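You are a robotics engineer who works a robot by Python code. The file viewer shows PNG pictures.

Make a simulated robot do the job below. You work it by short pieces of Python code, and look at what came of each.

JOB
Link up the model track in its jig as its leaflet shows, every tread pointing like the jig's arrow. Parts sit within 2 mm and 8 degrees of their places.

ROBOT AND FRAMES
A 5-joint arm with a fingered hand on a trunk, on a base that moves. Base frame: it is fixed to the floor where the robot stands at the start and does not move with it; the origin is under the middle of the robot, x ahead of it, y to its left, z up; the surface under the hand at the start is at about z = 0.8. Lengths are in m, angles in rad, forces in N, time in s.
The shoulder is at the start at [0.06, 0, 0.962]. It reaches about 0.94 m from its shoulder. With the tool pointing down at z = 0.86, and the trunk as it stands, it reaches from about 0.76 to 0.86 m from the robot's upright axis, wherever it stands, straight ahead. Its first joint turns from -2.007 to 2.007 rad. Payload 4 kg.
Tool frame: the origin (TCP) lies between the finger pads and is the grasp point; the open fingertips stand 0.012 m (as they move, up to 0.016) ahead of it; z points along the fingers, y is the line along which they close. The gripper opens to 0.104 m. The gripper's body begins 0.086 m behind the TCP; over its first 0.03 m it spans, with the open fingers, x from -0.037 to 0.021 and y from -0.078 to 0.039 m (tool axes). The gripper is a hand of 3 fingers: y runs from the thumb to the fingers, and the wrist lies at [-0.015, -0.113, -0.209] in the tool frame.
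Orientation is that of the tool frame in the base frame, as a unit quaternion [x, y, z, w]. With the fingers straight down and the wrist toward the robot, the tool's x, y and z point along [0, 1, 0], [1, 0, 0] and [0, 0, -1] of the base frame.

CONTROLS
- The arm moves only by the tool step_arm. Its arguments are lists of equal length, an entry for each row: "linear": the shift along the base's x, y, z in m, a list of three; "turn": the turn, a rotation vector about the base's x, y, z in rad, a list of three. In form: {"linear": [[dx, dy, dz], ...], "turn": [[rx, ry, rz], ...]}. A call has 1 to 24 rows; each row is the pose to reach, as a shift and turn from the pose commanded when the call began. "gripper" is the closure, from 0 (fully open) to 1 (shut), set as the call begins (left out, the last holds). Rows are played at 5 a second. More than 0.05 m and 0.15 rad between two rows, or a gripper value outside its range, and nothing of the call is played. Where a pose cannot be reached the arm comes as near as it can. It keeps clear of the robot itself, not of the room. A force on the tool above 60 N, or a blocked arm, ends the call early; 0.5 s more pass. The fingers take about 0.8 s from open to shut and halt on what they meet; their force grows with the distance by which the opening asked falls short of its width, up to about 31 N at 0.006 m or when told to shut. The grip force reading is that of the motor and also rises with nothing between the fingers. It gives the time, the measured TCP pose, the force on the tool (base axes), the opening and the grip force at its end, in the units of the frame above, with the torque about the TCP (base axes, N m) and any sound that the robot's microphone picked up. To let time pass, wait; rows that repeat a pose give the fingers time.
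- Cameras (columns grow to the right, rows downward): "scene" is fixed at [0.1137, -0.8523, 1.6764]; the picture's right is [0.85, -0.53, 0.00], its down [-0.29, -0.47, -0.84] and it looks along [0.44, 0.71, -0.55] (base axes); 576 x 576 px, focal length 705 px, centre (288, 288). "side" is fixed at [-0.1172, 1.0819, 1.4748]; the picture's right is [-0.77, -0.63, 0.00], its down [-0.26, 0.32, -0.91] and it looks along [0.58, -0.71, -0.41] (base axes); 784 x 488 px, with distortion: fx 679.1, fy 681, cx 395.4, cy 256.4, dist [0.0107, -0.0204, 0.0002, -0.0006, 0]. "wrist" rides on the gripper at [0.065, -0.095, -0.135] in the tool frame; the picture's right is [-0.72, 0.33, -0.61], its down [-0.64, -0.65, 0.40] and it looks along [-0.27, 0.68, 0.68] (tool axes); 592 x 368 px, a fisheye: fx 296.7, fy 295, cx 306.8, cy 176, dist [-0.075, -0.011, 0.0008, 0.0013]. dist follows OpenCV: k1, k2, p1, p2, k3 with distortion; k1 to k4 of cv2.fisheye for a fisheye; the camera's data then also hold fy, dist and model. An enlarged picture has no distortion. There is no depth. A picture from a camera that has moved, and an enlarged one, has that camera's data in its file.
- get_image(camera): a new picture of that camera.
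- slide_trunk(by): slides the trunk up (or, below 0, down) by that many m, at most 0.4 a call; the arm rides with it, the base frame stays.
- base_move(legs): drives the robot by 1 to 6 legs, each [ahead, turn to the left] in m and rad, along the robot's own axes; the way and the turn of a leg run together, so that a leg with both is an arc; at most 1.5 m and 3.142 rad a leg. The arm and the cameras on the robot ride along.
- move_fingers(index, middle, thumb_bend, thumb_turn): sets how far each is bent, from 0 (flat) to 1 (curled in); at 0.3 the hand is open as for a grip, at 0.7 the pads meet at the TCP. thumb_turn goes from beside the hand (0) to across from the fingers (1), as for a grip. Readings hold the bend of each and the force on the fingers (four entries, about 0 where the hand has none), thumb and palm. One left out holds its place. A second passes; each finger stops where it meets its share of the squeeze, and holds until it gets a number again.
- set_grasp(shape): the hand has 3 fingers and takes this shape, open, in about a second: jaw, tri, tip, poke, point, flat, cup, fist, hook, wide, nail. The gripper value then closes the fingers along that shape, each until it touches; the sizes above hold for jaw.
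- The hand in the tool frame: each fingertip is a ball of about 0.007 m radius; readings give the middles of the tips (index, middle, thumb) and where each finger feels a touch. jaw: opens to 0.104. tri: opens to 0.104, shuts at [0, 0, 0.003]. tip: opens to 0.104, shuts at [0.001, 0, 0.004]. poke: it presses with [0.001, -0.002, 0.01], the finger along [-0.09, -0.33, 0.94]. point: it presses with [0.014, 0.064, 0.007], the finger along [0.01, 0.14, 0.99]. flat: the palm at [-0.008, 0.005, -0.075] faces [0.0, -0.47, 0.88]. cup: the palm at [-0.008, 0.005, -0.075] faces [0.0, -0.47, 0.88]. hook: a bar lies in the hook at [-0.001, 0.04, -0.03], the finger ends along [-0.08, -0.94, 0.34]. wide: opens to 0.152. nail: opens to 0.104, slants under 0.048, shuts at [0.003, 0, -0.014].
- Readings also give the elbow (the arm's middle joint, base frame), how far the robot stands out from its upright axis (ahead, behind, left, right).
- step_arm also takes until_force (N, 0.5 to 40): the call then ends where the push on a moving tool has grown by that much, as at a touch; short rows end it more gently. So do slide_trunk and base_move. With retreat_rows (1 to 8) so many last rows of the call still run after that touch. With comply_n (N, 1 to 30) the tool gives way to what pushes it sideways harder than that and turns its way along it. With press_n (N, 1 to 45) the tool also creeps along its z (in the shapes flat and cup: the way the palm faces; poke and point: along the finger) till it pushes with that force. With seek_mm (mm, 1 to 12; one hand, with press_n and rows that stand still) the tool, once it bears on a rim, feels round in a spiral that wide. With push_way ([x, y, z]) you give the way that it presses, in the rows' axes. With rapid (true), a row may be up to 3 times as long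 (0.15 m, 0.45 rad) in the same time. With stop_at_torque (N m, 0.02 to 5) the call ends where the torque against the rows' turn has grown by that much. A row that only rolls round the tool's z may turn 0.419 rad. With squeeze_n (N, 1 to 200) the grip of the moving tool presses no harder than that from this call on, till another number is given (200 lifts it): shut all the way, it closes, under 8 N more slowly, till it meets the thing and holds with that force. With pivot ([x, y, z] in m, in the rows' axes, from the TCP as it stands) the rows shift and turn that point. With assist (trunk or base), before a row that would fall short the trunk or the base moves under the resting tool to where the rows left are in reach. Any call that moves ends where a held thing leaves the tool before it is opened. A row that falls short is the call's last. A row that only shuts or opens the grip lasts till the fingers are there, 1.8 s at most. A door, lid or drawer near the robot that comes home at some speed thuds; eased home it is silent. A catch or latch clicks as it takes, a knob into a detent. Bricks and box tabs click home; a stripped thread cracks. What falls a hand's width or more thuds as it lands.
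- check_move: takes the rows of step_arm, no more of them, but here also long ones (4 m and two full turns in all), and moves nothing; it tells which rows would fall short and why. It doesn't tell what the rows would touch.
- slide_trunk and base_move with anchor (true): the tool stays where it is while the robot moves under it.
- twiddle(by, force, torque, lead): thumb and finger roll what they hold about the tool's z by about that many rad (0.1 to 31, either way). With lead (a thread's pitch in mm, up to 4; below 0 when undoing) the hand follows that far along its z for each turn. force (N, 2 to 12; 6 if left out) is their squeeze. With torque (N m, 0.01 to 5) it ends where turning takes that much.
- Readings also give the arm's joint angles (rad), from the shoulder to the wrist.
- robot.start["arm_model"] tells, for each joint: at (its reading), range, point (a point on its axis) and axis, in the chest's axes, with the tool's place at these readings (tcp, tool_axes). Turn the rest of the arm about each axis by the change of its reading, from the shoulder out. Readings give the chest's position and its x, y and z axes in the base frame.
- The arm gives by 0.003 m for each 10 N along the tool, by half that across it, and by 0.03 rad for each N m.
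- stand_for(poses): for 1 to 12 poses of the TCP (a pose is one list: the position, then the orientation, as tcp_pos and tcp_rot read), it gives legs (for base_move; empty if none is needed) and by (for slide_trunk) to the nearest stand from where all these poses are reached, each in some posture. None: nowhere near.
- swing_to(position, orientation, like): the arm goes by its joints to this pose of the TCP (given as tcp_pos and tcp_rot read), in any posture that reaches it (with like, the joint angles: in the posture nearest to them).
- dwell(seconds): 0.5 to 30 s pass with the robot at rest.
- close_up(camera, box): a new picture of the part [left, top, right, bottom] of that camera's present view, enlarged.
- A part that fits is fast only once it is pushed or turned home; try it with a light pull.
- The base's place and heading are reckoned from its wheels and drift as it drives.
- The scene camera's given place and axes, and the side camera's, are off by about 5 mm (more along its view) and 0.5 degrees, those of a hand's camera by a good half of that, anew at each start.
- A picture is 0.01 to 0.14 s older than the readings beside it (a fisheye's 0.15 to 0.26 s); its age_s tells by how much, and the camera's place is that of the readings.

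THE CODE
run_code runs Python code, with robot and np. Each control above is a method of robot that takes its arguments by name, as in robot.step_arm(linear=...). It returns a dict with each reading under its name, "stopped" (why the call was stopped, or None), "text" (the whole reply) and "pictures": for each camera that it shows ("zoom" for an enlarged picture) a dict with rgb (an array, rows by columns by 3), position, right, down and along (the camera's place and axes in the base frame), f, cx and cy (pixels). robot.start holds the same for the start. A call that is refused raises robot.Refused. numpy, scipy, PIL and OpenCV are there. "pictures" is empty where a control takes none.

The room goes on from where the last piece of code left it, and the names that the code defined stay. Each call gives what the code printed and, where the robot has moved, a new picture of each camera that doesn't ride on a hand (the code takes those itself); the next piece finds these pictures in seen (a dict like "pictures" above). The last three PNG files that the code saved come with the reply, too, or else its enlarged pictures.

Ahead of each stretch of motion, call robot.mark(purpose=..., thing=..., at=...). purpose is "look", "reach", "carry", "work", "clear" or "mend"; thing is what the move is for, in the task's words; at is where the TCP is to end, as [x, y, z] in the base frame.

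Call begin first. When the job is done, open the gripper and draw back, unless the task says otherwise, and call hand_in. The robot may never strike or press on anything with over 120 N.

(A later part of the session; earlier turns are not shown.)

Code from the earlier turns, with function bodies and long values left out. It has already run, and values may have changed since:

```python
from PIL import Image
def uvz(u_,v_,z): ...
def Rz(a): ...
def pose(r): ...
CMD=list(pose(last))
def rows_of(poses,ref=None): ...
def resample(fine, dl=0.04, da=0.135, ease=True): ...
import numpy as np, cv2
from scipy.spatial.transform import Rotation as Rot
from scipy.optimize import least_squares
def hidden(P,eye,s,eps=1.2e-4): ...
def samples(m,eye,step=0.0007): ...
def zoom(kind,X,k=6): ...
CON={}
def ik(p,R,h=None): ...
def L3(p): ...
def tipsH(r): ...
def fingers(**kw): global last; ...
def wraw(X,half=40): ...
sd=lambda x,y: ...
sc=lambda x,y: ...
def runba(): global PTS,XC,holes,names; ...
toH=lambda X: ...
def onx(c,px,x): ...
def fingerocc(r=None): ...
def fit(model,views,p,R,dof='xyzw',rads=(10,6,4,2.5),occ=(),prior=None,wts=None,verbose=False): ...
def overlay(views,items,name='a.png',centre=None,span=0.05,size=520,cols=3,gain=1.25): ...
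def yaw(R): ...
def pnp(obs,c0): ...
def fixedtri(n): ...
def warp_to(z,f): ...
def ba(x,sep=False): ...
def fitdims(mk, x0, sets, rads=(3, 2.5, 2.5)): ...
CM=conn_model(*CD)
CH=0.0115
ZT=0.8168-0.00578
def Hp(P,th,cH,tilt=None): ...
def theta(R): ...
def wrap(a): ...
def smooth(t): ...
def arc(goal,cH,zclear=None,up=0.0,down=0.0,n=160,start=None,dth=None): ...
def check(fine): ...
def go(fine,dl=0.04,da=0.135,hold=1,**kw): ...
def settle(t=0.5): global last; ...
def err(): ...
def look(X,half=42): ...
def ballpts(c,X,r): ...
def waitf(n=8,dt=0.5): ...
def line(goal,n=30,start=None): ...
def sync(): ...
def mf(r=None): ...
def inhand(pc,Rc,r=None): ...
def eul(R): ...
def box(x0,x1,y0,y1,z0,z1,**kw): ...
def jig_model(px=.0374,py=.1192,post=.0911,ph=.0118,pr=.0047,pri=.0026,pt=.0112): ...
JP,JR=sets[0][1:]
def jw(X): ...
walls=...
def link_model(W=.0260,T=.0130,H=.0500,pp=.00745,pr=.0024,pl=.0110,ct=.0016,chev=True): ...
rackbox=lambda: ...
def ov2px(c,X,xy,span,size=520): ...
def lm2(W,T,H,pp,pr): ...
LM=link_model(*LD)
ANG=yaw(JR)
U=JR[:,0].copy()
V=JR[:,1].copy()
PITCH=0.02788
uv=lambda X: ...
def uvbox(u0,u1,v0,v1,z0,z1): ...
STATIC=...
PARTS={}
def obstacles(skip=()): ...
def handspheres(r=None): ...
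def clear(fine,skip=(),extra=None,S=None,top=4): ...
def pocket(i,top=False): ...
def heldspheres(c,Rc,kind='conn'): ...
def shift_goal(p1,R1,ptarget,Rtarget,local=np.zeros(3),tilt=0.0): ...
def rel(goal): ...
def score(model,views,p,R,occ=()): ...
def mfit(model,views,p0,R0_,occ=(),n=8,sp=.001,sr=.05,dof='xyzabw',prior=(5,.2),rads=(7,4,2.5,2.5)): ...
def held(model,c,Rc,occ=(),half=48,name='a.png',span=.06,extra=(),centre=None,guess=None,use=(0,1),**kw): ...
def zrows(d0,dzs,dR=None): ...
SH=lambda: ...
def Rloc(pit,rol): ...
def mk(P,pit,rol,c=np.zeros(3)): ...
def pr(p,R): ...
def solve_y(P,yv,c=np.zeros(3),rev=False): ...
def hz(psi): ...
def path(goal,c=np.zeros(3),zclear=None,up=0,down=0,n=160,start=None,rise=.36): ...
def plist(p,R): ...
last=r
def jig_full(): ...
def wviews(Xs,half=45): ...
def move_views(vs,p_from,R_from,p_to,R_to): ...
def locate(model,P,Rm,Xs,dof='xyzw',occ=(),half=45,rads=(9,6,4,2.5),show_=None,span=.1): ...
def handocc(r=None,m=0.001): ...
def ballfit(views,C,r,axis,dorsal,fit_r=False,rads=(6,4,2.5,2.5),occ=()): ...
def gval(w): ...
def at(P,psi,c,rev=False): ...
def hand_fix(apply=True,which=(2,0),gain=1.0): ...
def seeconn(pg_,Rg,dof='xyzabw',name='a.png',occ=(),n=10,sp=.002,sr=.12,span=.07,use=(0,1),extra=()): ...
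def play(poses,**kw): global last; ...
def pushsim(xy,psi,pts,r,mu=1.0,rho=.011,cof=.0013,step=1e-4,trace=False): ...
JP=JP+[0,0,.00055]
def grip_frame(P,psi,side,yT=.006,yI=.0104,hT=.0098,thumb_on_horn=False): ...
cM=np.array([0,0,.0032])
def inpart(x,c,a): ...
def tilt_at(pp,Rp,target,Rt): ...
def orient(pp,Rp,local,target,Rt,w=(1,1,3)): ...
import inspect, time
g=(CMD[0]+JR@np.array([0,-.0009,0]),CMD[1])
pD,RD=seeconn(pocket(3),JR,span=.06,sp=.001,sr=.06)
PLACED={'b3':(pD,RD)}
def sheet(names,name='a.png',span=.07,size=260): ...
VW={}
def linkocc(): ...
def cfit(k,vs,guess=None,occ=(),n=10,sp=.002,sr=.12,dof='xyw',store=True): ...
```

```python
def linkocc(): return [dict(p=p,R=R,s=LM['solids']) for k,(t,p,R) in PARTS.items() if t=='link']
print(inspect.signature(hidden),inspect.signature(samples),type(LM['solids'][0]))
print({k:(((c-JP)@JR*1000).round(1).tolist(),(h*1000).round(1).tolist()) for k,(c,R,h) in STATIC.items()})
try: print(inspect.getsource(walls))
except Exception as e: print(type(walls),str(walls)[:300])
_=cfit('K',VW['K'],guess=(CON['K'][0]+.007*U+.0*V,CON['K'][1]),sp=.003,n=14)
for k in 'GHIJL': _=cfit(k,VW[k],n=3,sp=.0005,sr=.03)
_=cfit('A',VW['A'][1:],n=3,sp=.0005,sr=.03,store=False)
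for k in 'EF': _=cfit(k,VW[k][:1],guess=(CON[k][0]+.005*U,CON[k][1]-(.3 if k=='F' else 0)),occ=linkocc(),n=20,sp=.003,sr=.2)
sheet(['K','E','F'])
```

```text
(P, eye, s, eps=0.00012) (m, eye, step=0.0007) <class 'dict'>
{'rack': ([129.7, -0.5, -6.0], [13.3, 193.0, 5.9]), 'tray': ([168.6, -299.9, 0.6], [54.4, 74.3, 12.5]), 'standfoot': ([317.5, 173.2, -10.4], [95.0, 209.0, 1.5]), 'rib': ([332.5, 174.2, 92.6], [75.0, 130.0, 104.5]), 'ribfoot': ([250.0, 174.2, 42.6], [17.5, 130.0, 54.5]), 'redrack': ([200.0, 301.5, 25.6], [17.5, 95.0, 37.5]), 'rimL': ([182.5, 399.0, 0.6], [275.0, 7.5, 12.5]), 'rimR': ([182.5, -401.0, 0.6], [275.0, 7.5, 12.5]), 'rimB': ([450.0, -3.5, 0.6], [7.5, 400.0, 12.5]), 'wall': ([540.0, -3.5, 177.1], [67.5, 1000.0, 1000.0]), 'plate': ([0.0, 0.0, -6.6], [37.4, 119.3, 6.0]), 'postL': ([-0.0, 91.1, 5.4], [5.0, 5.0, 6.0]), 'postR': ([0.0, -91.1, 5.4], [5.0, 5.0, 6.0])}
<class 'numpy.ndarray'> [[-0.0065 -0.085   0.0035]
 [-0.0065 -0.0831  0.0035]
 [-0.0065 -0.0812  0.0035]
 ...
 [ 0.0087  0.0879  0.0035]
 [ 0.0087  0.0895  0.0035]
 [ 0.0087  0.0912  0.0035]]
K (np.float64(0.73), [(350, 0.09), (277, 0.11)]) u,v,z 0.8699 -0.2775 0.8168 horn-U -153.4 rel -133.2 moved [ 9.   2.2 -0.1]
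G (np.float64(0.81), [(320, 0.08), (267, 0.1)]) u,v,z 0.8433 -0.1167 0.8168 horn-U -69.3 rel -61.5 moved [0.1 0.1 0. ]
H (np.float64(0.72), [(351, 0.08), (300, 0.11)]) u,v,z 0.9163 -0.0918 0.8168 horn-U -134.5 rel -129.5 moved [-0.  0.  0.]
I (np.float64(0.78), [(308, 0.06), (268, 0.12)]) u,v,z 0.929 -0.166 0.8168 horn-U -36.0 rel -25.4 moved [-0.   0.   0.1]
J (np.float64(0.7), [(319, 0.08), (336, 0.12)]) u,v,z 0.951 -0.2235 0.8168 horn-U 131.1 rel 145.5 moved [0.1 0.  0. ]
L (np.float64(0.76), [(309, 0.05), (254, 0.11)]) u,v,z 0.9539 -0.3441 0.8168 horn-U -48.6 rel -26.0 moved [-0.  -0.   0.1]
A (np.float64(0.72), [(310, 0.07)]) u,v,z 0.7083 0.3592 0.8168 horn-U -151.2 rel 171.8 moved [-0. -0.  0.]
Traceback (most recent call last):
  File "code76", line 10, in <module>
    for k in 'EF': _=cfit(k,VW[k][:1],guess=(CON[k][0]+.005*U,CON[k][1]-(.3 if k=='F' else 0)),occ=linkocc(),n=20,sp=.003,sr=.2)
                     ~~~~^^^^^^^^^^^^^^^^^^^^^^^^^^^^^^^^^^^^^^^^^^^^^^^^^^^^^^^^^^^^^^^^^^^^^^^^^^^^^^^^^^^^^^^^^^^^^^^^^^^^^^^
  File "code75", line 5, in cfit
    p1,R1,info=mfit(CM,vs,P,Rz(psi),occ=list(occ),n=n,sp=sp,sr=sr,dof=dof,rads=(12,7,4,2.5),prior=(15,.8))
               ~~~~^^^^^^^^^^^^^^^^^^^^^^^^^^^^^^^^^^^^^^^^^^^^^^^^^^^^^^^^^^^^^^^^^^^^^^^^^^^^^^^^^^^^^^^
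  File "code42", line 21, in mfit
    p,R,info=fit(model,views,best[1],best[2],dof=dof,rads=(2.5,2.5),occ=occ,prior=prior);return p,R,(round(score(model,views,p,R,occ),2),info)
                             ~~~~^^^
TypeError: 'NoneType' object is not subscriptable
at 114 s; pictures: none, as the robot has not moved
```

```python
def linkocc(): return [dict(p=p,R=R,s=s) for k,(t,p,R) in PARTS.items() if t=='link' for s in LM['solids'][:1]]
print(len(LM['solids']),LM['solids'][0].keys())
for k in 'EF': _=cfit(k,VW[k][:1],guess=(CON[k][0]+.005*U,CON[k][1]-(.3 if k=='F' else 0)),occ=linkocc(),n=12,sp=.003,sr=.2)
sheet(['K','E','F'])
def az_of(P): return np.arctan2(*(P-SH())[1::-1])
def grip_pose(P,psi,side,**kw):
    toh=np.cos(psi-az_of(P))<0;M,h=grip_frame(P,psi,side,thumb_on_horn=toh,**kw);return at(M,h,cM),toh
def best_place(T,pp,Rp,local,target,Rt,rev=None,w=(1,1,3)):
    """tool pose that puts the held part's point local on target, as near to Rt as the arm allows"""
    c=T[1].T@(pp+Rp@local-T[0]);Rc=T[1].T@Rp;Rw=Rt@Rc.T
    rev=(Rw[:2,1]@hz(az_of(target))[:2]<0) if rev is None else rev
    h=np.arctan2(Rw[1,1],Rw[0,1]);x0=np.array(solve_y(target,hz(h),c,rev));x0[1]=np.clip(x0[1],-2.97,2.97)
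    e=lambda x:Rot.from_matrix(Rt.T@mk(target,x[0],x[1],c)[1]@Rc).as_rotvec()
    rs=least_squares(lambda x:e(x)*w,x0,bounds=([0,-2.975],[6,2.975]));return mk(target,*rs.x,c),np.degrees(e(rs.x)).round(1),rs.x.round(2)
for k,i in (('L',1),('I',1),('I',2),('A',2),('A',4),('A',5),('A',6),('J',1)):
    P,psi=CON[k]
    for side in (1,-1):
        T,toh=grip_pose(P,psi,side);G,e,x=best_place(T,P,Rz(psi),np.zeros(3),pocket(i),JR)
        print(k,i,side,'pick tilt',round(np.degrees(np.arccos(-T[1][2,2]))),'reach',round(ik(*T)[1],3),'err',e,x,'q',ik(*G)[0].round(2))
print([ (j['range']) for j in robot.start['arm_model']['joints']] if 'joints' in robot.start['arm_model'] else robot.start['arm_model'])
```

```text
3 dict_keys(['V', 'N', 'D', 'E', 'round', 'sparse'])
E (np.float64(0.82), [(188, 0.05)]) u,v,z 0.7587 -0.1504 0.8168 horn-U -37.9 rel -25.6 moved [ 5.7 -0.8 -0.1]
F (np.float64(0.26), [(96, 0.2)]) u,v,z 0.7818 -0.0475 0.8168 horn-U -19.6 rel -17.7 moved [ 3.2 -7.   0. ]
L 1 1 pick tilt 12 reach 0.702 err [-8.6 -1.6 -0.7] [2.49 0.09] q [-0.22  0.33  0.    2.48  0.   -0.31  0.09]
L 1 -1 pick tilt 29 reach 0.663 err [-12.4  -1.   -1.2] [2.39 0.43] q [-0.16  0.33  0.    2.57  0.   -0.51  0.43]
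I 1 1 pick tilt 11 reach 0.627 err [-8.1 -1.5 -0.6] [2.49 0.09] q [-0.22  0.33  0.    2.48  0.   -0.31  0.09]
I 1 -1 pick tilt 28 reach 0.59 err [-11.4  -1.   -1.1] [2.4  0.43] q [-0.16  0.33  0.    2.57  0.   -0.51  0.43]
I 2 1 pick tilt 11 reach 0.627 err [-10.6  -1.2  -0.8] [2.5  0.02] q [-0.16  0.31  0.    2.49  0.   -0.3   0.02]
I 2 -1 pick tilt 28 reach 0.59 err [-14.5  -0.1  -1.3] [2.42 0.35] q [-0.1   0.32  0.    2.57  0.   -0.47  0.35]
A 2 1 pick tilt 2 reach 0.53 err [-8.3 -0.7 -2.4] [ 3.8  -2.97] q [-0.25  0.75  0.    1.65  0.    1.4  -2.97]
A 2 -1 pick tilt 12 reach 0.519 err [-5.3 -1.5  0.5] [ 3.81 -2.64] q [-0.24  0.77  0.    1.63  0.    1.41 -2.64]
A 4 1 pick tilt 2 reach 0.53 err [3.2 1.  3.1] [3.8  2.97] q [-0.08  0.72  0.    1.7   0.    1.38  2.98]
A 4 -1 pick tilt 12 reach 0.519 err [ 0.9  0.1 -0.1] [ 3.82 -2.82] q [-0.09  0.75  0.    1.66  0.    1.4  -2.82]
A 5 1 pick tilt 2 reach 0.53 err [ 3.8 -0.  -0.4] [3.78 2.96] q [-0.01  0.7   0.    1.72  0.    1.36  2.96]
A 5 -1 pick tilt 12 reach 0.519 err [ 4.2 -0.1 -0.4] [ 3.81 -2.91] q [-0.01  0.74  0.    1.67  0.    1.4  -2.91]
A 6 1 pick tilt 2 reach 0.53 err [ 6.9 -0.8 -0.7] [3.77 2.87] q [0.07 0.7  0.   1.72 0.   1.35 2.87]
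A 6 -1 pick tilt 12 reach 0.519 err [ 6.5 -1.2 -1.8] [ 3.79 -2.97] q [ 0.07  0.73  0.    1.68  0.    1.38 -2.97]
J 1 1 pick tilt 18 reach 0.642 err [10.   2.5 -1. ] [ 3.82 -2.93] q [-0.32  0.77  0.    1.61  0.    1.44 -2.93]
J 1 -1 pick tilt 42 reach 0.605 err [15.3  2.4 -2.2] [ 4.   -2.49] q [-0.31  0.94  0.    1.41  0.    1.65 -2.49]
{'at': [-0.61785, 0.01152, 0.0, 1.86872, 0.0, 0.61575, 0.01466], 'range': [[-1.95477, 1.95477], [-0.31416, 2.70526], [0.0, 0.0], [0.03491, 2.56563], [0.0, 0.0], [-2.00713, 2.00713], [-3.00197, 3.00197]], 'point': [[0.06, -0.0001, -0.0999], [0.06, -0.0001, 0.0001], [0.0609, 0.0005, 0.1019], [0.0936, 0.0237, 0.339], [0.191, 0.0929, 0.34], [0.3782, 0.226, 0.2666], [0.4126, 0.2504, 0.2107]], 'axis': [[0.0, 0.0001, -1.0], [-0.5793, 0.8151, 0.0001], [0.0, 0.0, 0.0], [-0.5793, 0.8151, 0.0001], [0.0, 0.0, 0.0], [-0.5793, 0.8151, 0.0001], [0.4905, 0.3487, -0.7986]], 'slides': [False, False, False, False, False, False, False], 'tcp': [0.4618, 0.3046, 0.0575], 'tool_axes': [[-0.5698, 0.8218, 0.0089], [0.8218, 0.5698, 0.0], [-0.0051, 0.0073, -1.0]]}
at 114 s; pictures: t.png, a.png
```

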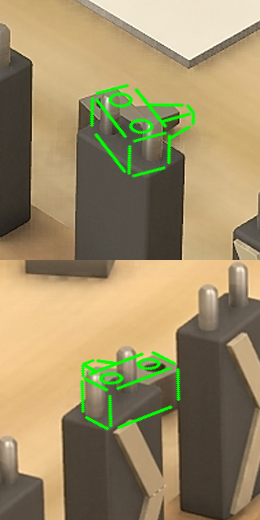

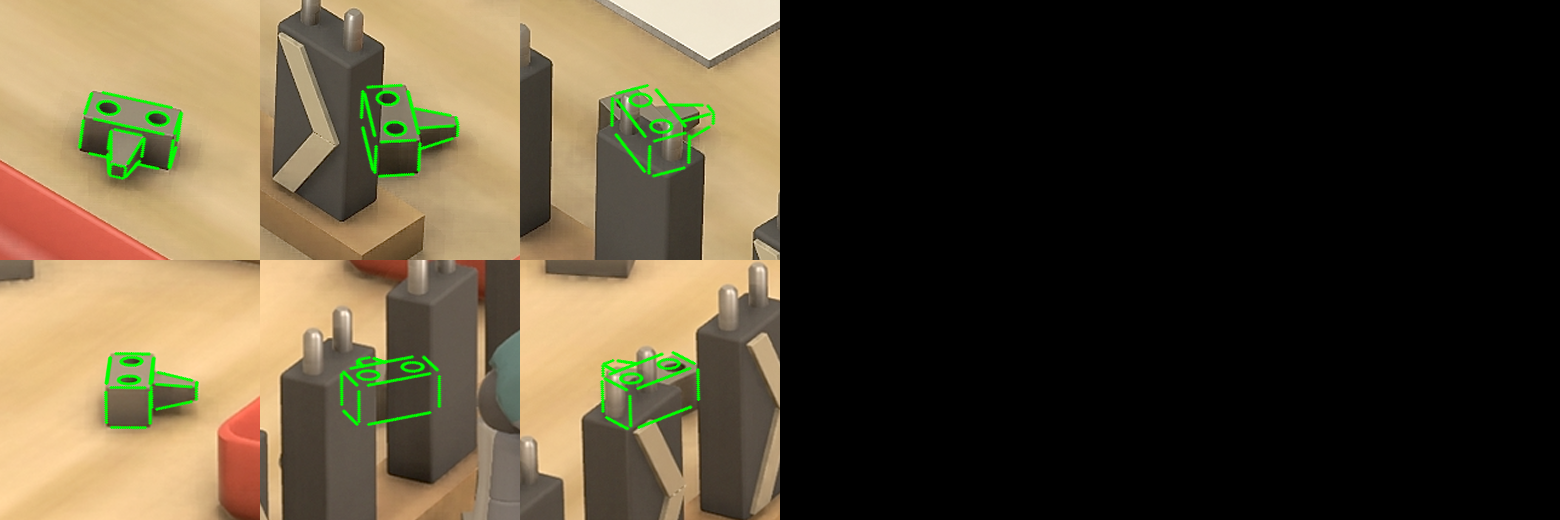

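```python
CON['F']=(uvz(.777,-.041,ZT+CH/2),ANG-np.radians(30));PARTS['F']=('conn',CON['F'][0],Rz(CON['F'][1]))
def at2(P,psi,c,pitch=0,rev=False): return mk(P,*solve_y(P,np.r_[hz(psi)[:2],np.tan(np.radians(pitch))],c,rev),c)
def grip_pose(P,psi,side,pitch=0,dy=0,dz=0,dx=0,**kw):
    toh=np.cos(psi-az_of(P))<0;M,h=grip_frame(P,psi,side,thumb_on_horn=toh,**kw);return at2(M+Rz(psi)@[dx,side*dy,dz],h,cM,pitch)
def cm(fine):
    rows=resample(fine);rows=rows[::max(1,int(np.ceil(len(rows)/23)))]+[rows[-1]];lin,trn=rows_of(rows[:24]);print(robot.check_move(linear=lin,turn=trn)['text'][:300])
P,psi=CON['L'];T=grip_pose(P,psi,1,pitch=4);print(ik(*T)[1],best_place(T,P,Rz(psi),np.zeros(3),pocket(2),JR)[1:],ik(*best_place(T,P,Rz(psi),np.zeros(3),pocket(2),JR)[0])[0].round(2))
T0_=grip_pose(P,psi,1,pitch=4,dy=.002,dz=.004)
f=path(T0_,cM,zclear=.92,up=1,down=1);print(check(f));clear(f,top=6);cm(f);print(len(resample(f)))
```

```text
0.6875910168245072 (array([-12.6,  -1.2,  -1.1]), array([2.44, 0.01])) [-0.16  0.32  0.    2.53  0.   -0.41  0.01]
reach 0.688 q4max 2.47 q2min 0.1 roll 0.18 0.34 jump 0.01
True
clearance mm [('Dhorn', np.float64(1.5), 0), ('plate', np.float64(4.0), 0), ('D', np.float64(4.1), 0), ('Lhorn', np.float64(5.7), 160), ('L', np.float64(8.1), 160), ('rimR', np.float64(21.1), 160)]
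every row is in reach
fingertips at the last pose, as now bent (base frame): [[1.03, -0.153, 0.823], [0.995, -0.156, 0.87], [0.992, -0.133, 0.821]]
18
at 114 s; pictures: scene, side
```

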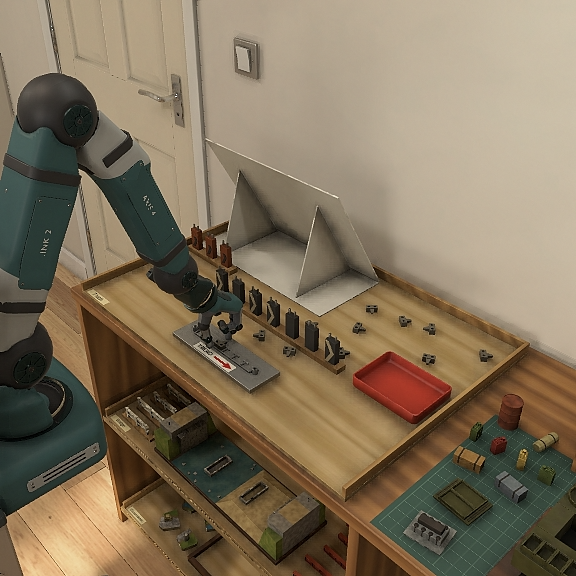

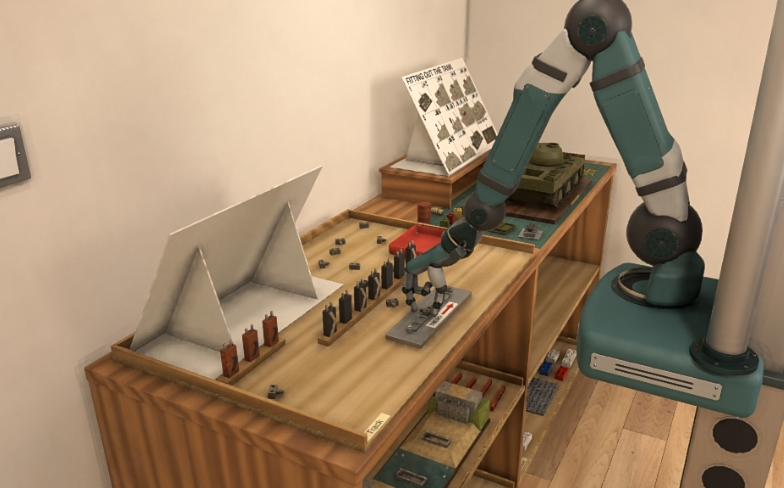

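```python
def simrows(rows,n=6,win=8):
    P=[CMD]+list(rows);F=[]
    for a,b in zip(P[:-1],P[1:]): F+=line(b,n+1,start=a)[1:]
    X=np.array([CMD[0]]*win+[p for p,R in F]+[F[-1][0]]*win);Rs=[CMD[1]]*win+[R for p,R in F]+[F[-1][1]]*win
    return [(X[i:i+win].mean(0),Rs[i+win//2]) for i in range(len(X)-win+1)]
def fly(f,skip=(),extra=None,minc=.001,dl=.04,S=None,**kw):
    assert check(f);c=clear(simrows(resample(f,dl)),skip=skip,extra=extra,S=S);assert c>minc,'too close'
    r=go(f,dl=dl,hold=0,**kw);settle();print('t',last['clock'],'F',mf().round(1),'err',err()[0]);return r
def hocc():
    p,R=pose(last);return [(CMD[0]+CMD[1]@R.T@(a-p),CMD[0]+CMD[1]@R.T@(b-p),rr) for a,b,rr in handocc()]
def tipsW(): return [CMD[0]+CMD[1]@np.array(t) for t in last['fingertips']]
def seeloose(k,guess=None,use=(0,1),span=.08,fix=True,**kw):
    P=(guess or CON[k])[0];vs=look(P,55);vs[2]=move_views([vs[2]],*pose(last),*CMD)[0]
    if fix: hand_fix()
    p1,R1,info=cfit(k,[vs[i] for i in use],guess=guess,occ=hocc()+linkocc(),**kw)
    t=tipsW();print(' index',(R1.T@(t[0]-p1)*1000).round(1),'thumb',(R1.T@(t[2]-p1)*1000).round(1))
    overlay(vs,[(CM,p1,R1),(np.array(last['fingertips']),*CMD)],centre=P,span=span);return p1,R1
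robot.mark(purpose='reach',thing='connector',at=L3(T0_[0]))
fly(f)
_=seeloose('L',n=4,sp=.001,sr=.05)
```

```text
reach 0.688 q4max 2.47 q2min 0.1 roll 0.18 0.34 jump 0.01
clearance mm [('Dhorn', np.float64(1.5), 0), ('plate', np.float64(4.0), 0), ('D', np.float64(4.1), 0), ('Lhorn', np.float64(5.7), 116)]
t 118.7 F [ 0.3  0.2 -0. ] err [ 2.   0.4 -3.5]
 tip 2 off [ 0.8  -1.02  0.52] ([1, 22], 0.09)
 tip 0 off [ 0.16  1.36 -2.01] ([26, 44], 0.1)
L (np.float64(0.71), [(295, 0.06), (54, 0.18)]) u,v,z 0.9539 -0.3441 0.8168 horn-U -48.7 rel -26.2 moved [-0.  0.  0.]
 index [19.5 15.5  6.7] thumb [-22.7   7.2   5.4]
at 119 s; pictures: scene, side, a.png
```

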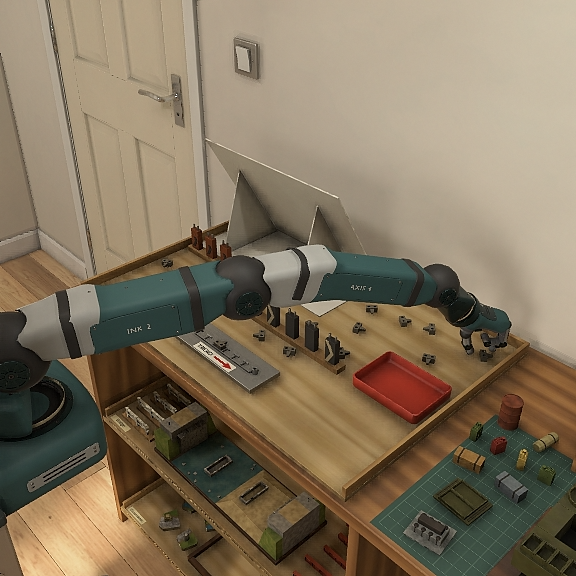

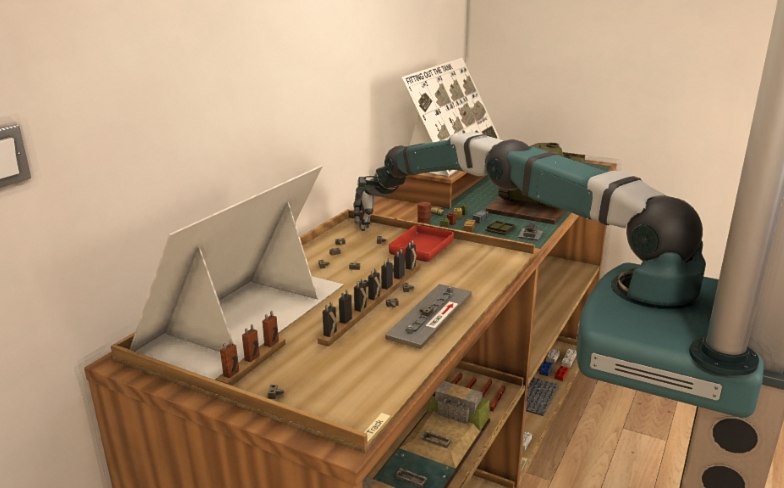

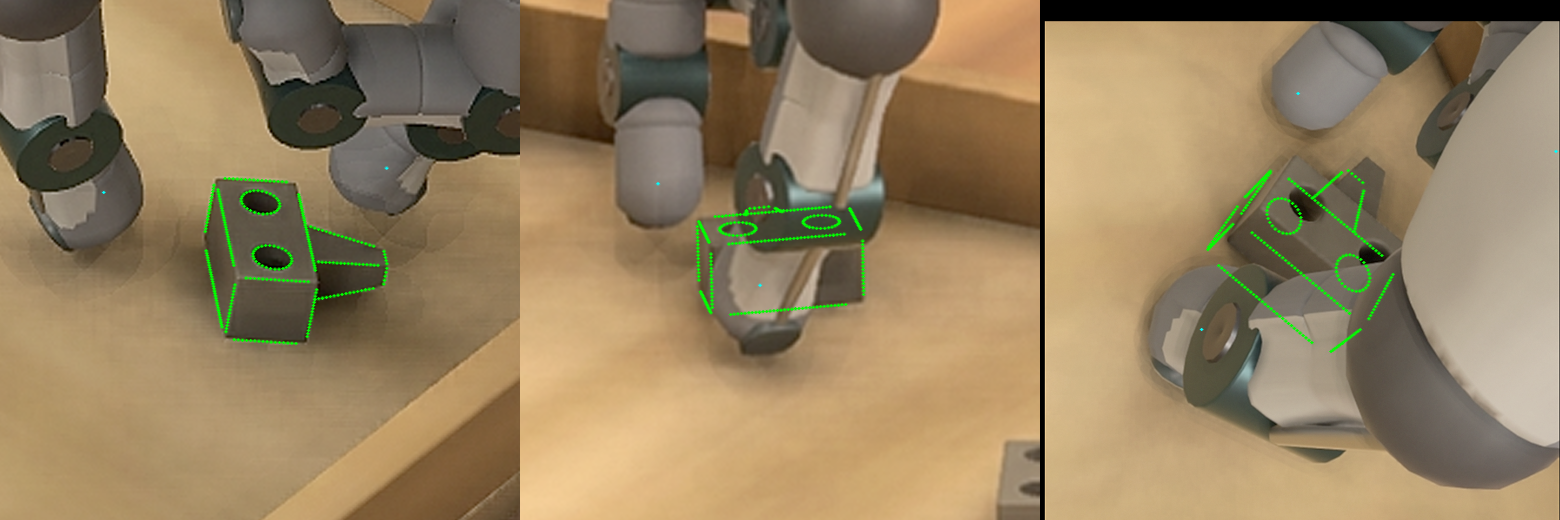

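```python
def close_on(k,side,pitch=0,thing='connector',**kw):
    P,psi=CON[k];T=grip_pose(P,psi,side,pitch=pitch,**kw)
    robot.mark(purpose='reach',thing=thing,at=L3(T[0]))
    r=play([T],gripper=gval(.021));print('F',mf().round(1))
    r=play([T],gripper=1.0,squeeze_n=8);settle();print('F',mf().round(1),'grip',last['grasp_force'],last['grip_width'],last['fingertips'][0],last['fingertips'][2],last['touch'])
def seeheld(guess,use=(0,1),span=.07,occ=(),n=8,sp=.002,sr=.08,extra=(),dof='xyzabw',frame=None):
    global HP,HR
    P,R=guess;vs=look(P,50);vs[2]=move_views([vs[2]],*pose(last),*CMD)[0]
    p1,R1,info=mfit(CM,[vs[i] for i in use],P,R,occ=hocc()+list(occ),n=n,sp=sp,sr=sr,dof=dof,rads=(12,7,4,2.5),prior=(8,.5))
    t=tipsW();print('held',info,'jig',((p1-JP)@JR*1000).round(2),'ypr',eul(JR.T@R1),'\n index',(R1.T@(t[0]-p1)*1000).round(1),'thumb',(R1.T@(t[2]-p1)*1000).round(1))
    overlay(vs,[(CM,p1,R1),(np.array(last['fingertips']),*CMD)]+list(extra),centre=P,span=span)
    HP,HR=CMD[1].T@(p1-CMD[0]),CMD[1].T@R1;WCAL.append((vs[2],CMD[0].copy(),CMD[1].copy(),CM,p1,R1,info[0]));return p1,R1
WCAL=[]
def held(): return CMD[0]+CMD[1]@HP,CMD[1]@HR
def mid_shift():
    I,_,T=np.array(last['fingertips']);return CMD[1]@np.array([0,(I[1]+T[1])/2,0])
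close_on('L',1,pitch=4)
P,psi=CON['L'];_=seeheld((P+mid_shift(),Rz(psi)))
```

```text
F [ 0.6 -0.5  0.3]
F [ 0.2  0.3 -0. ] grip 8.2 0.008 [0.0009, 0.0098, 0.0036] [0.0004, -0.0128, 0.0035] [[0.0014, 0.0039, 0.0032], None, [-0.0001, -0.0079, 0.003]]
held (np.float64(0.71), [(243, 0.08), (40, 0.06)]) jig [ 360.21 -346.08   -5.72] ypr [-36.   -2.6   1.7] 
 index [13.2  8.1  3.3] thumb [-9.4  8.8  2.8]
at 121 s; pictures: scene, side, a.png
```

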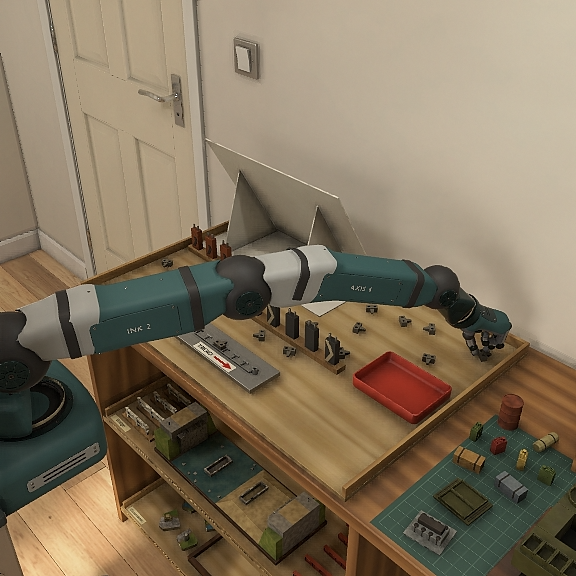

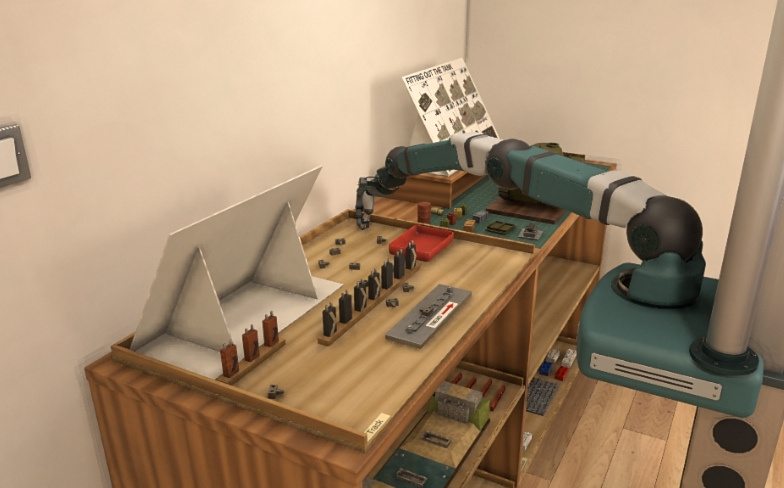

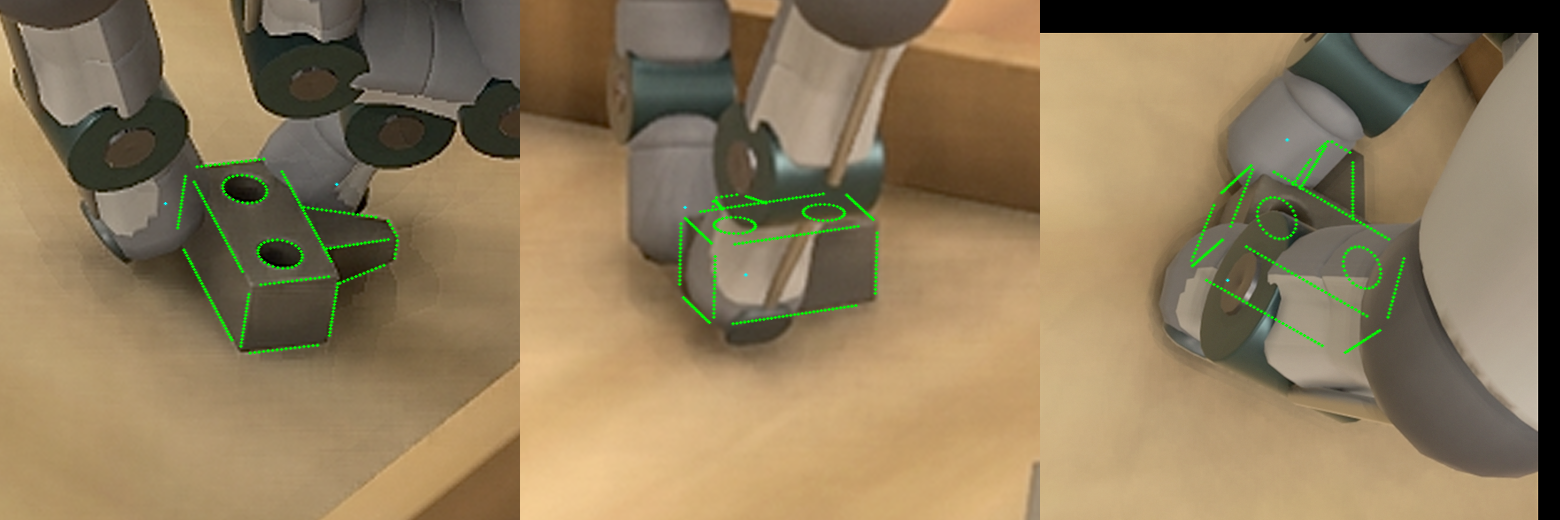

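```python
def connspheres():
    S=[]
    for y in (-.006,0,.006): S.append(np.r_[HP+HR@[0,y,0],.006])
    for x in (-.005,.005):
        for y in (-.011,.011):
            for z in (-.005,.005): S.append(np.r_[HP+HR@[x,y,z],.001])
    S+= [np.r_[HP+HR@[.011,0,0],.0035],np.r_[HP+HR@[.016,0,0],.002]];return np.array(S)
OFF=JR@np.array([.16,1.36,-2.01])*1e-3
def leave():
    global OFF
    CMD[0]=CMD[0]-OFF;OFF=np.zeros(3)
def recentre():
    """put the held connector midway between the pads (the local picture of the hand was a little off)"""
    global HP
    I,_,T=np.array(last['fingertips']);xi=(HR.T@(I-HP))[0];xt=(HR.T@(T-HP))[0];HP=HP+HR[:,0]*((xi+xt)/2-.0002*np.sign(xi))
recentre();leave();PARTS.pop('L');CON.pop('L')
G,e,x=best_place(CMD,*held(),np.zeros(3),pocket(2)+[0,0,.0135],JR);print(e,x)
f=path(G,HP,zclear=.92,up=1,down=1)
robot.mark(purpose='carry',thing='connector',at=L3(G[0]))
fly(f,extra=connspheres())
print(last['grasp_force'],last['fingertips']);hand_fix(apply=False)
_=seeheld(held(),extra=[(walls,JP,JR)])
```

```text
[-2.  -0.3 -0.2] [2.45 0.25]
reach 0.688 q4max 2.53 q2min 0.07 roll 0.25 0.34 jump 0.0
clearance mm [('D', np.float64(5.1), 116), ('plate', np.float64(13.4), 116), ('Dhorn', np.float64(13.9), 116), ('rimR', np.float64(17.8), 0)]
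t 125.9 F [-0.4 -0.1  0. ] err [ 2.4  1.  -3. ]
8.4 [[0.0009, 0.0098, 0.0036], [-0.0079, -0.0026, -0.0574], [0.0021, -0.0121, 0.0032]]
 tip 2 off [-0.99 -0.77 -0.51] ([18, 24], 0.11)
 tip 0 off [ 1.64  2.13 -0.91] ([19, 23], 0.18)
held (np.float64(0.72), [(262, 0.07), (78, 0.06)]) jig [-0.17 40.86 17.57] ypr [-6.1  2.1 -1.5] 
 index [10.4 10.2  5.4] thumb [-11.5  10.2   4.5]
at 126 s; pictures: scene, side, a.png
```

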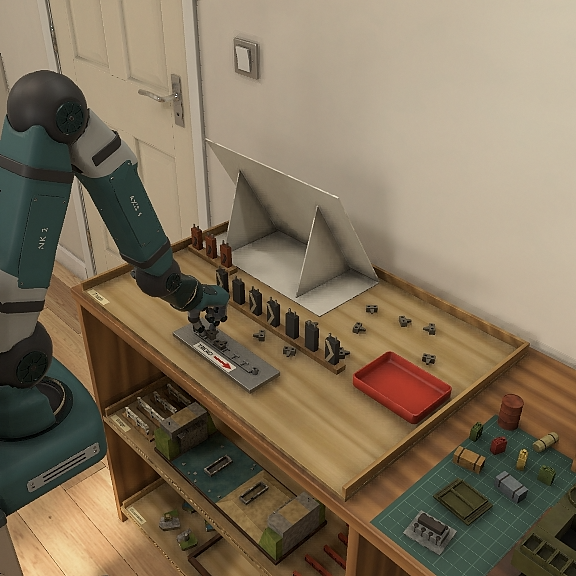

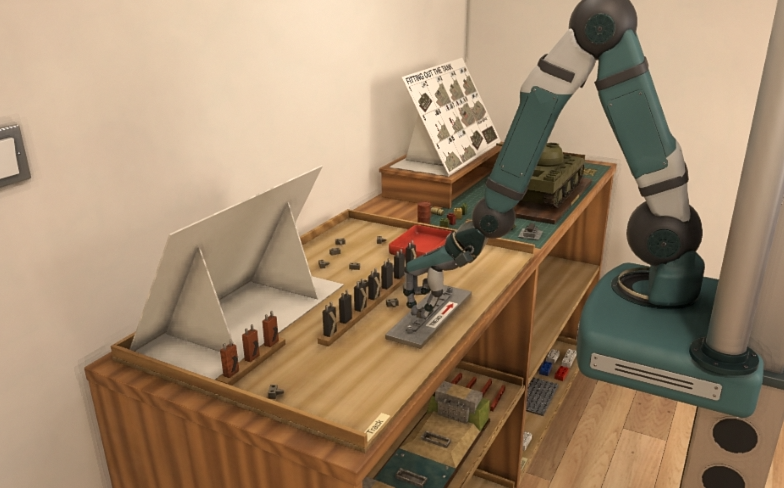

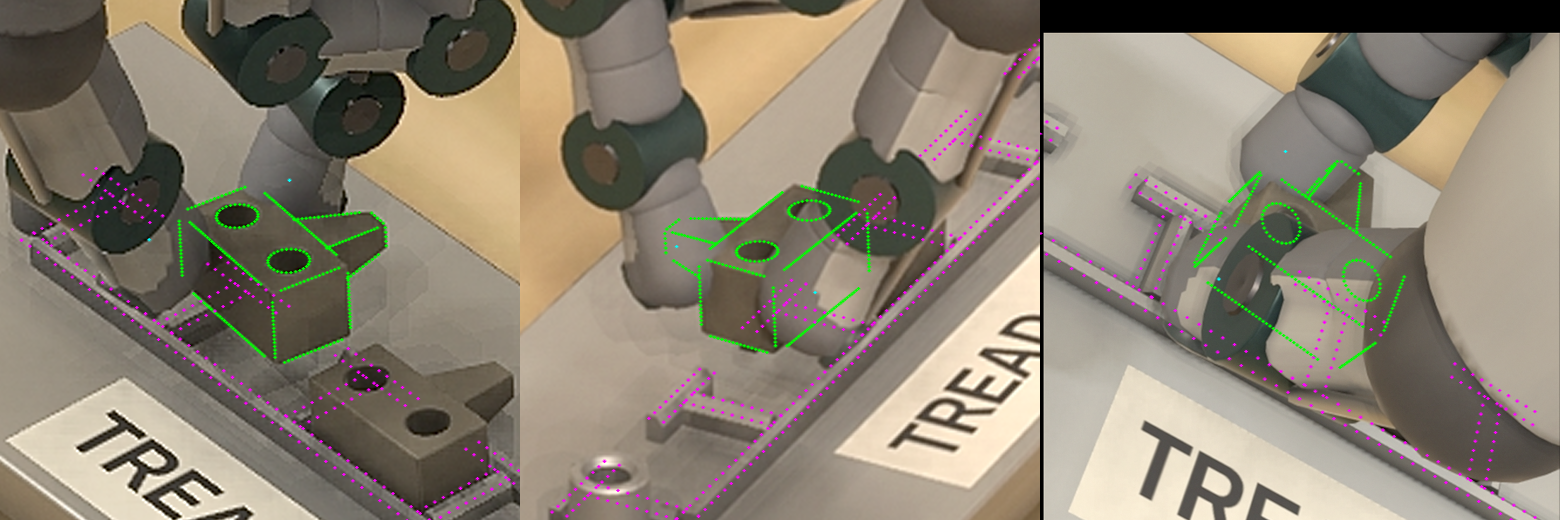

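```python
def corners(p,R): return np.array([(p+R@[x,y,-CH/2]-JP)@JR*1000 for x in(-.0059,.0059) for y in(-.01175,.01175)]).round(2).tolist()
def lower_in(i,zlow=.0012,w=(1,1,3)):
    G,e,x=best_place(CMD,*held(),np.zeros(3),pocket(i),JR,w=w);s=1 if e[0]<0 else -1
    G,e,x=best_place(CMD,*held(),np.array([0,s*.01175,-CH/2]),jw([0,(3.5-i)*PITCH+s*.01170,zlow]),JR,w=w);print('rest error',e,x,ik(*G)[0].round(2))
    h=(held()[0]-(G[0]+G[1]@HP))[2];up=lambda d:(G[0]+[0,0,d],G[1])
    robot.mark(purpose='carry',thing='connector',at=L3(G[0]))
    r=play([up(max(h*.65,.0065)),up(.0045),up(.002),G]);settle();print('F',mf().round(1),last['grasp_force'],last['fingertips'][0],last['fingertips'][2])
lower_in(2)
p_,R_=seeheld(held(),sp=.0007,sr=.03,n=5);print(corners(p_,R_))
```

```text
rest error [-5.3 -0.7 -0.5] [2.41 0.14] [-0.15  0.31  0.    2.55  0.   -0.45  0.14]
F [-0.1  0.2 -0.2] 7.9 [0.0009, 0.0098, 0.0036] [0.0, -0.0129, 0.0031]
held (np.float64(0.73), [(254, 0.08), (117, 0.07)]) jig [ 0.95 41.14  8.66] ypr [ 4.4 -0.5 -7.2] 
 index [10.3 10.4  5.2] thumb [-12.4  10.3   4. ]
[[-3.93, 28.34, 4.38], [-5.71, 51.59, 1.41], [7.83, 29.25, 4.49], [6.06, 52.5, 1.52]]
at 127 s; pictures: scene, side, a.png
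```

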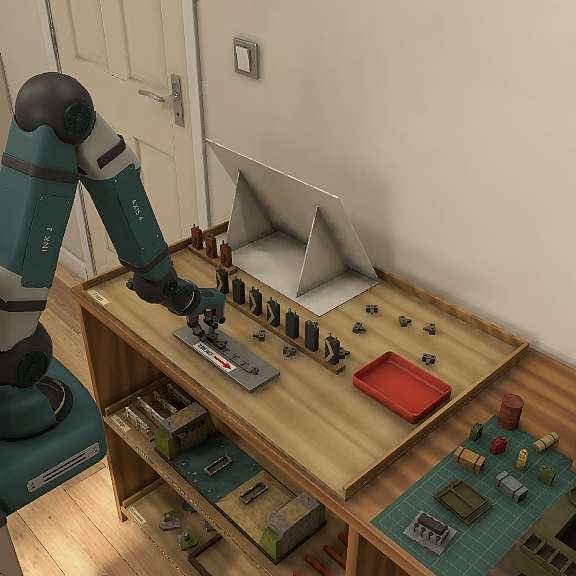

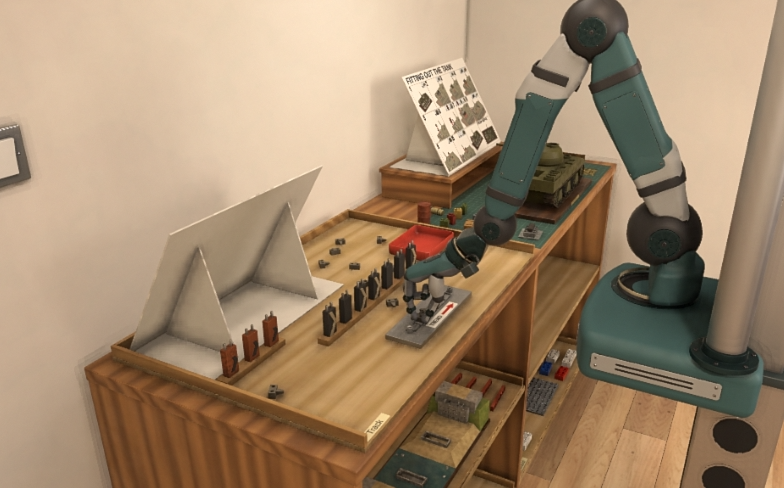

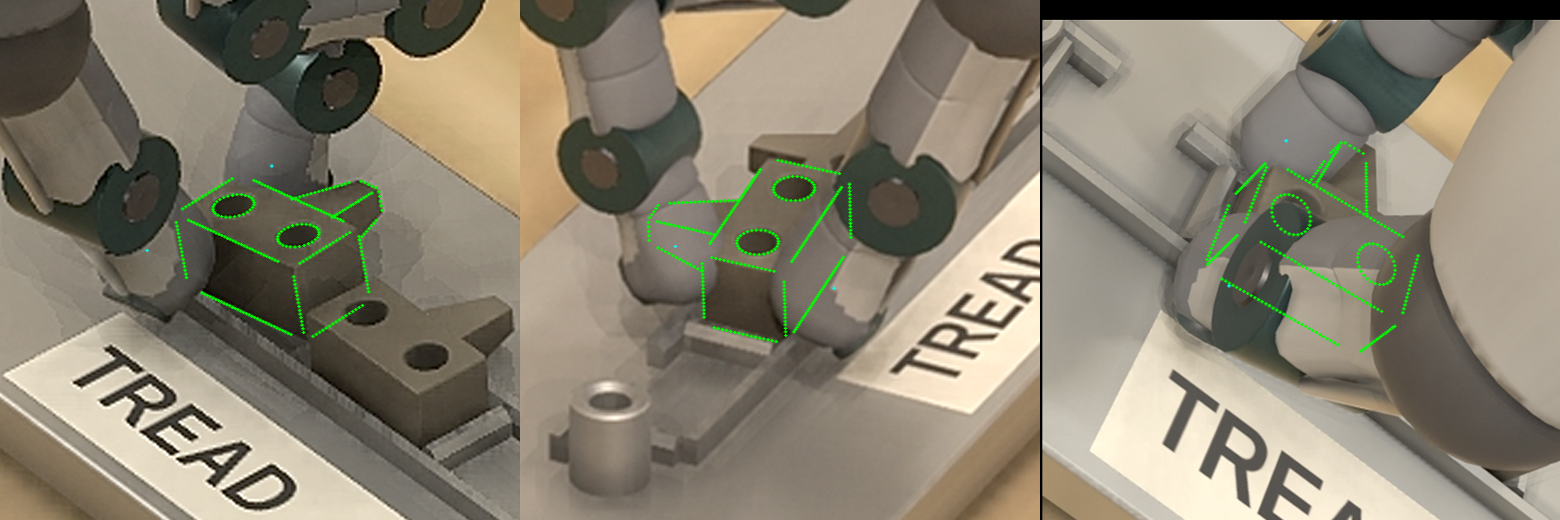

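```python
def trim(i,zlow=.0010):
    G,e,x=best_place(CMD,*held(),np.zeros(3),pocket(i),JR);s=1 if e[0]<0 else -1
    G,e,x=best_place(CMD,*held(),np.array([0,s*.01175,-CH/2]),jw([0,(3.5-i)*PITCH+s*.01180,zlow]),JR);print('rest error',e,x)
    robot.mark(purpose='carry',thing='connector',at=L3(G[0]))
    r=play([line(G,3)[1],G]);settle();print('F',mf().round(1),last['grasp_force'],last['fingertips'][0],last['fingertips'][2])
trim(2)
p_,R_=seeheld(held(),sp=.0007,sr=.03,n=5);print(corners(p_,R_))
```

```text
rest error [-3.4 -0.4 -0.3] [2.41 0.24]
F [ 0.1 -0.6  0. ] 8.5 [0.0009, 0.0098, 0.0036] [-0.0002, -0.0135, 0.0025]
held (np.float64(0.67), [(248, 0.06), (127, 0.1)]) jig [ 0.38 42.73  8.21] ypr [-0.8 -0.7 -9.1] 
 index [9.7 9.6 5.4] thumb [-13.6   9.    4.7]
[[-5.66, 30.3, 4.32], [-5.28, 53.51, 0.61], [6.14, 30.13, 4.46], [6.52, 53.33, 0.74]]
at 129 s; pictures: scene, side, a.png
```

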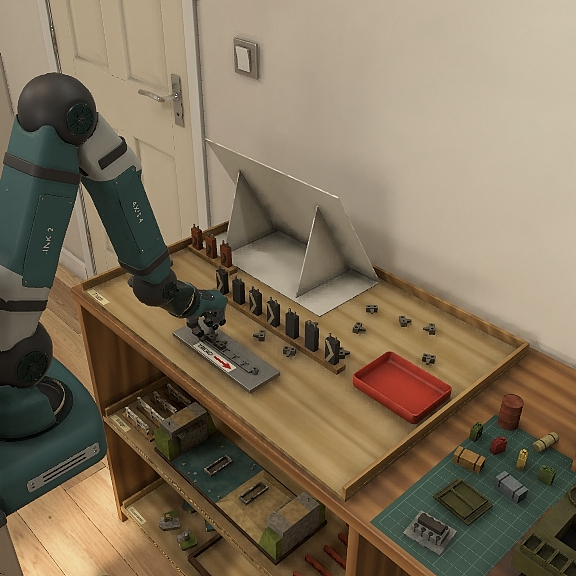

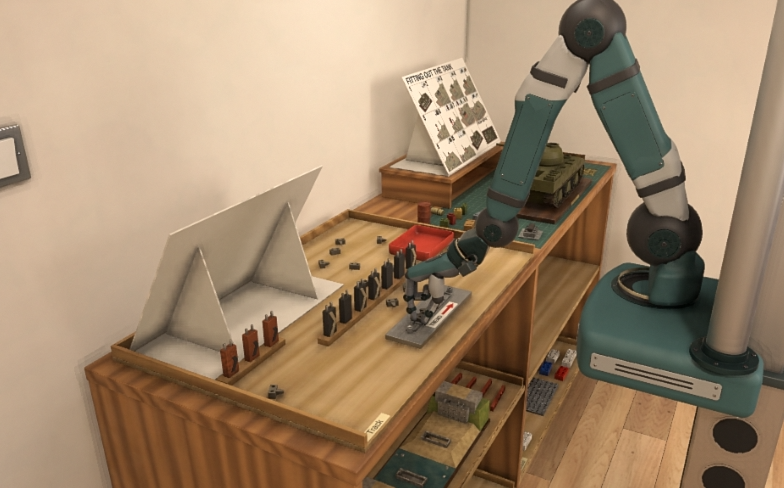

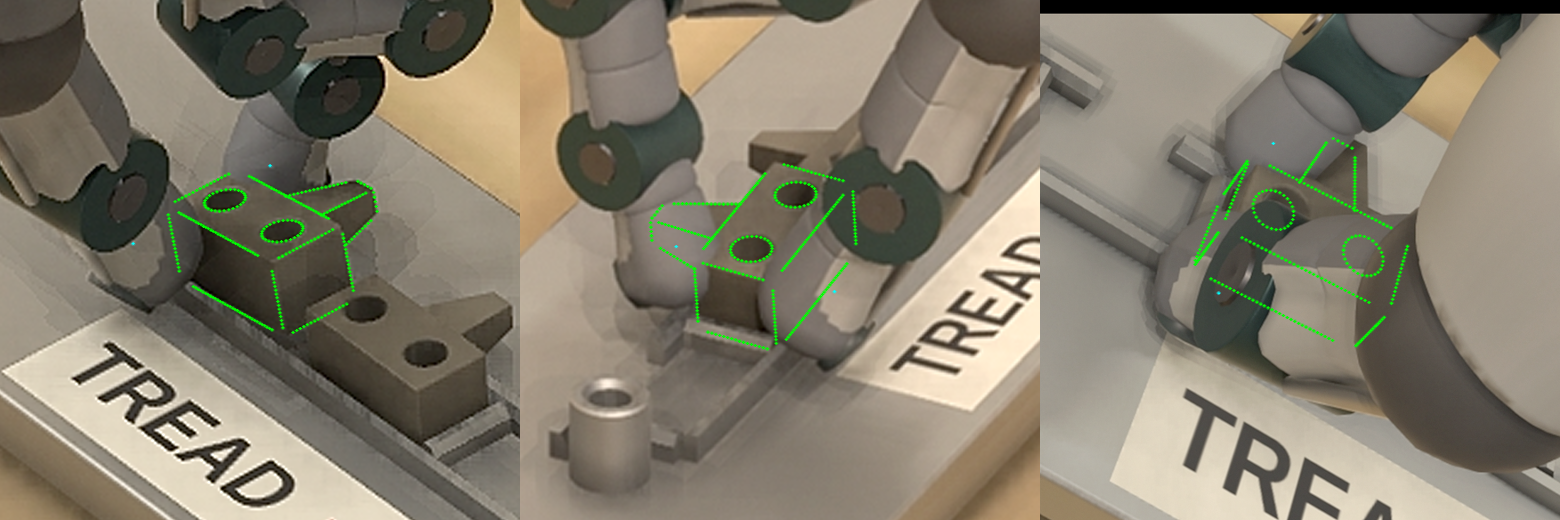

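```python
def release(i,name,w=.028,top=False,use=(0,1)):
    robot.mark(purpose='clear',thing='connector',at=L3(CMD[0]))
    r=play([tuple(CMD)],gripper=gval(w));settle();print('F',mf().round(1),last['fingertips'][0],last['fingertips'][2])
    p,R=seeconn(pocket(i,top),JR,span=.07,sp=.001,sr=.05,n=6,use=use);print('off',((p-pocket(i,top))@JR*1000).round(2))
    PARTS[name]=('conn',p,R);PLACED[('t' if top else 'b')+str(i)]=(p,R)
release(2,'L')
```

```text
F [-0.  0.  0.] [0.0005, 0.022, 0.0049] [-0.0002, -0.0218, 0.0038]
conn (np.float64(0.66), [(262, 0.08), (249, 0.07)]) [ 0.59 41.29  5.78] [ 0.2 -0.2 -0.3]
off [ 0.59 -0.53  0.03]
at 131 s; pictures: scene, side, a.png
```

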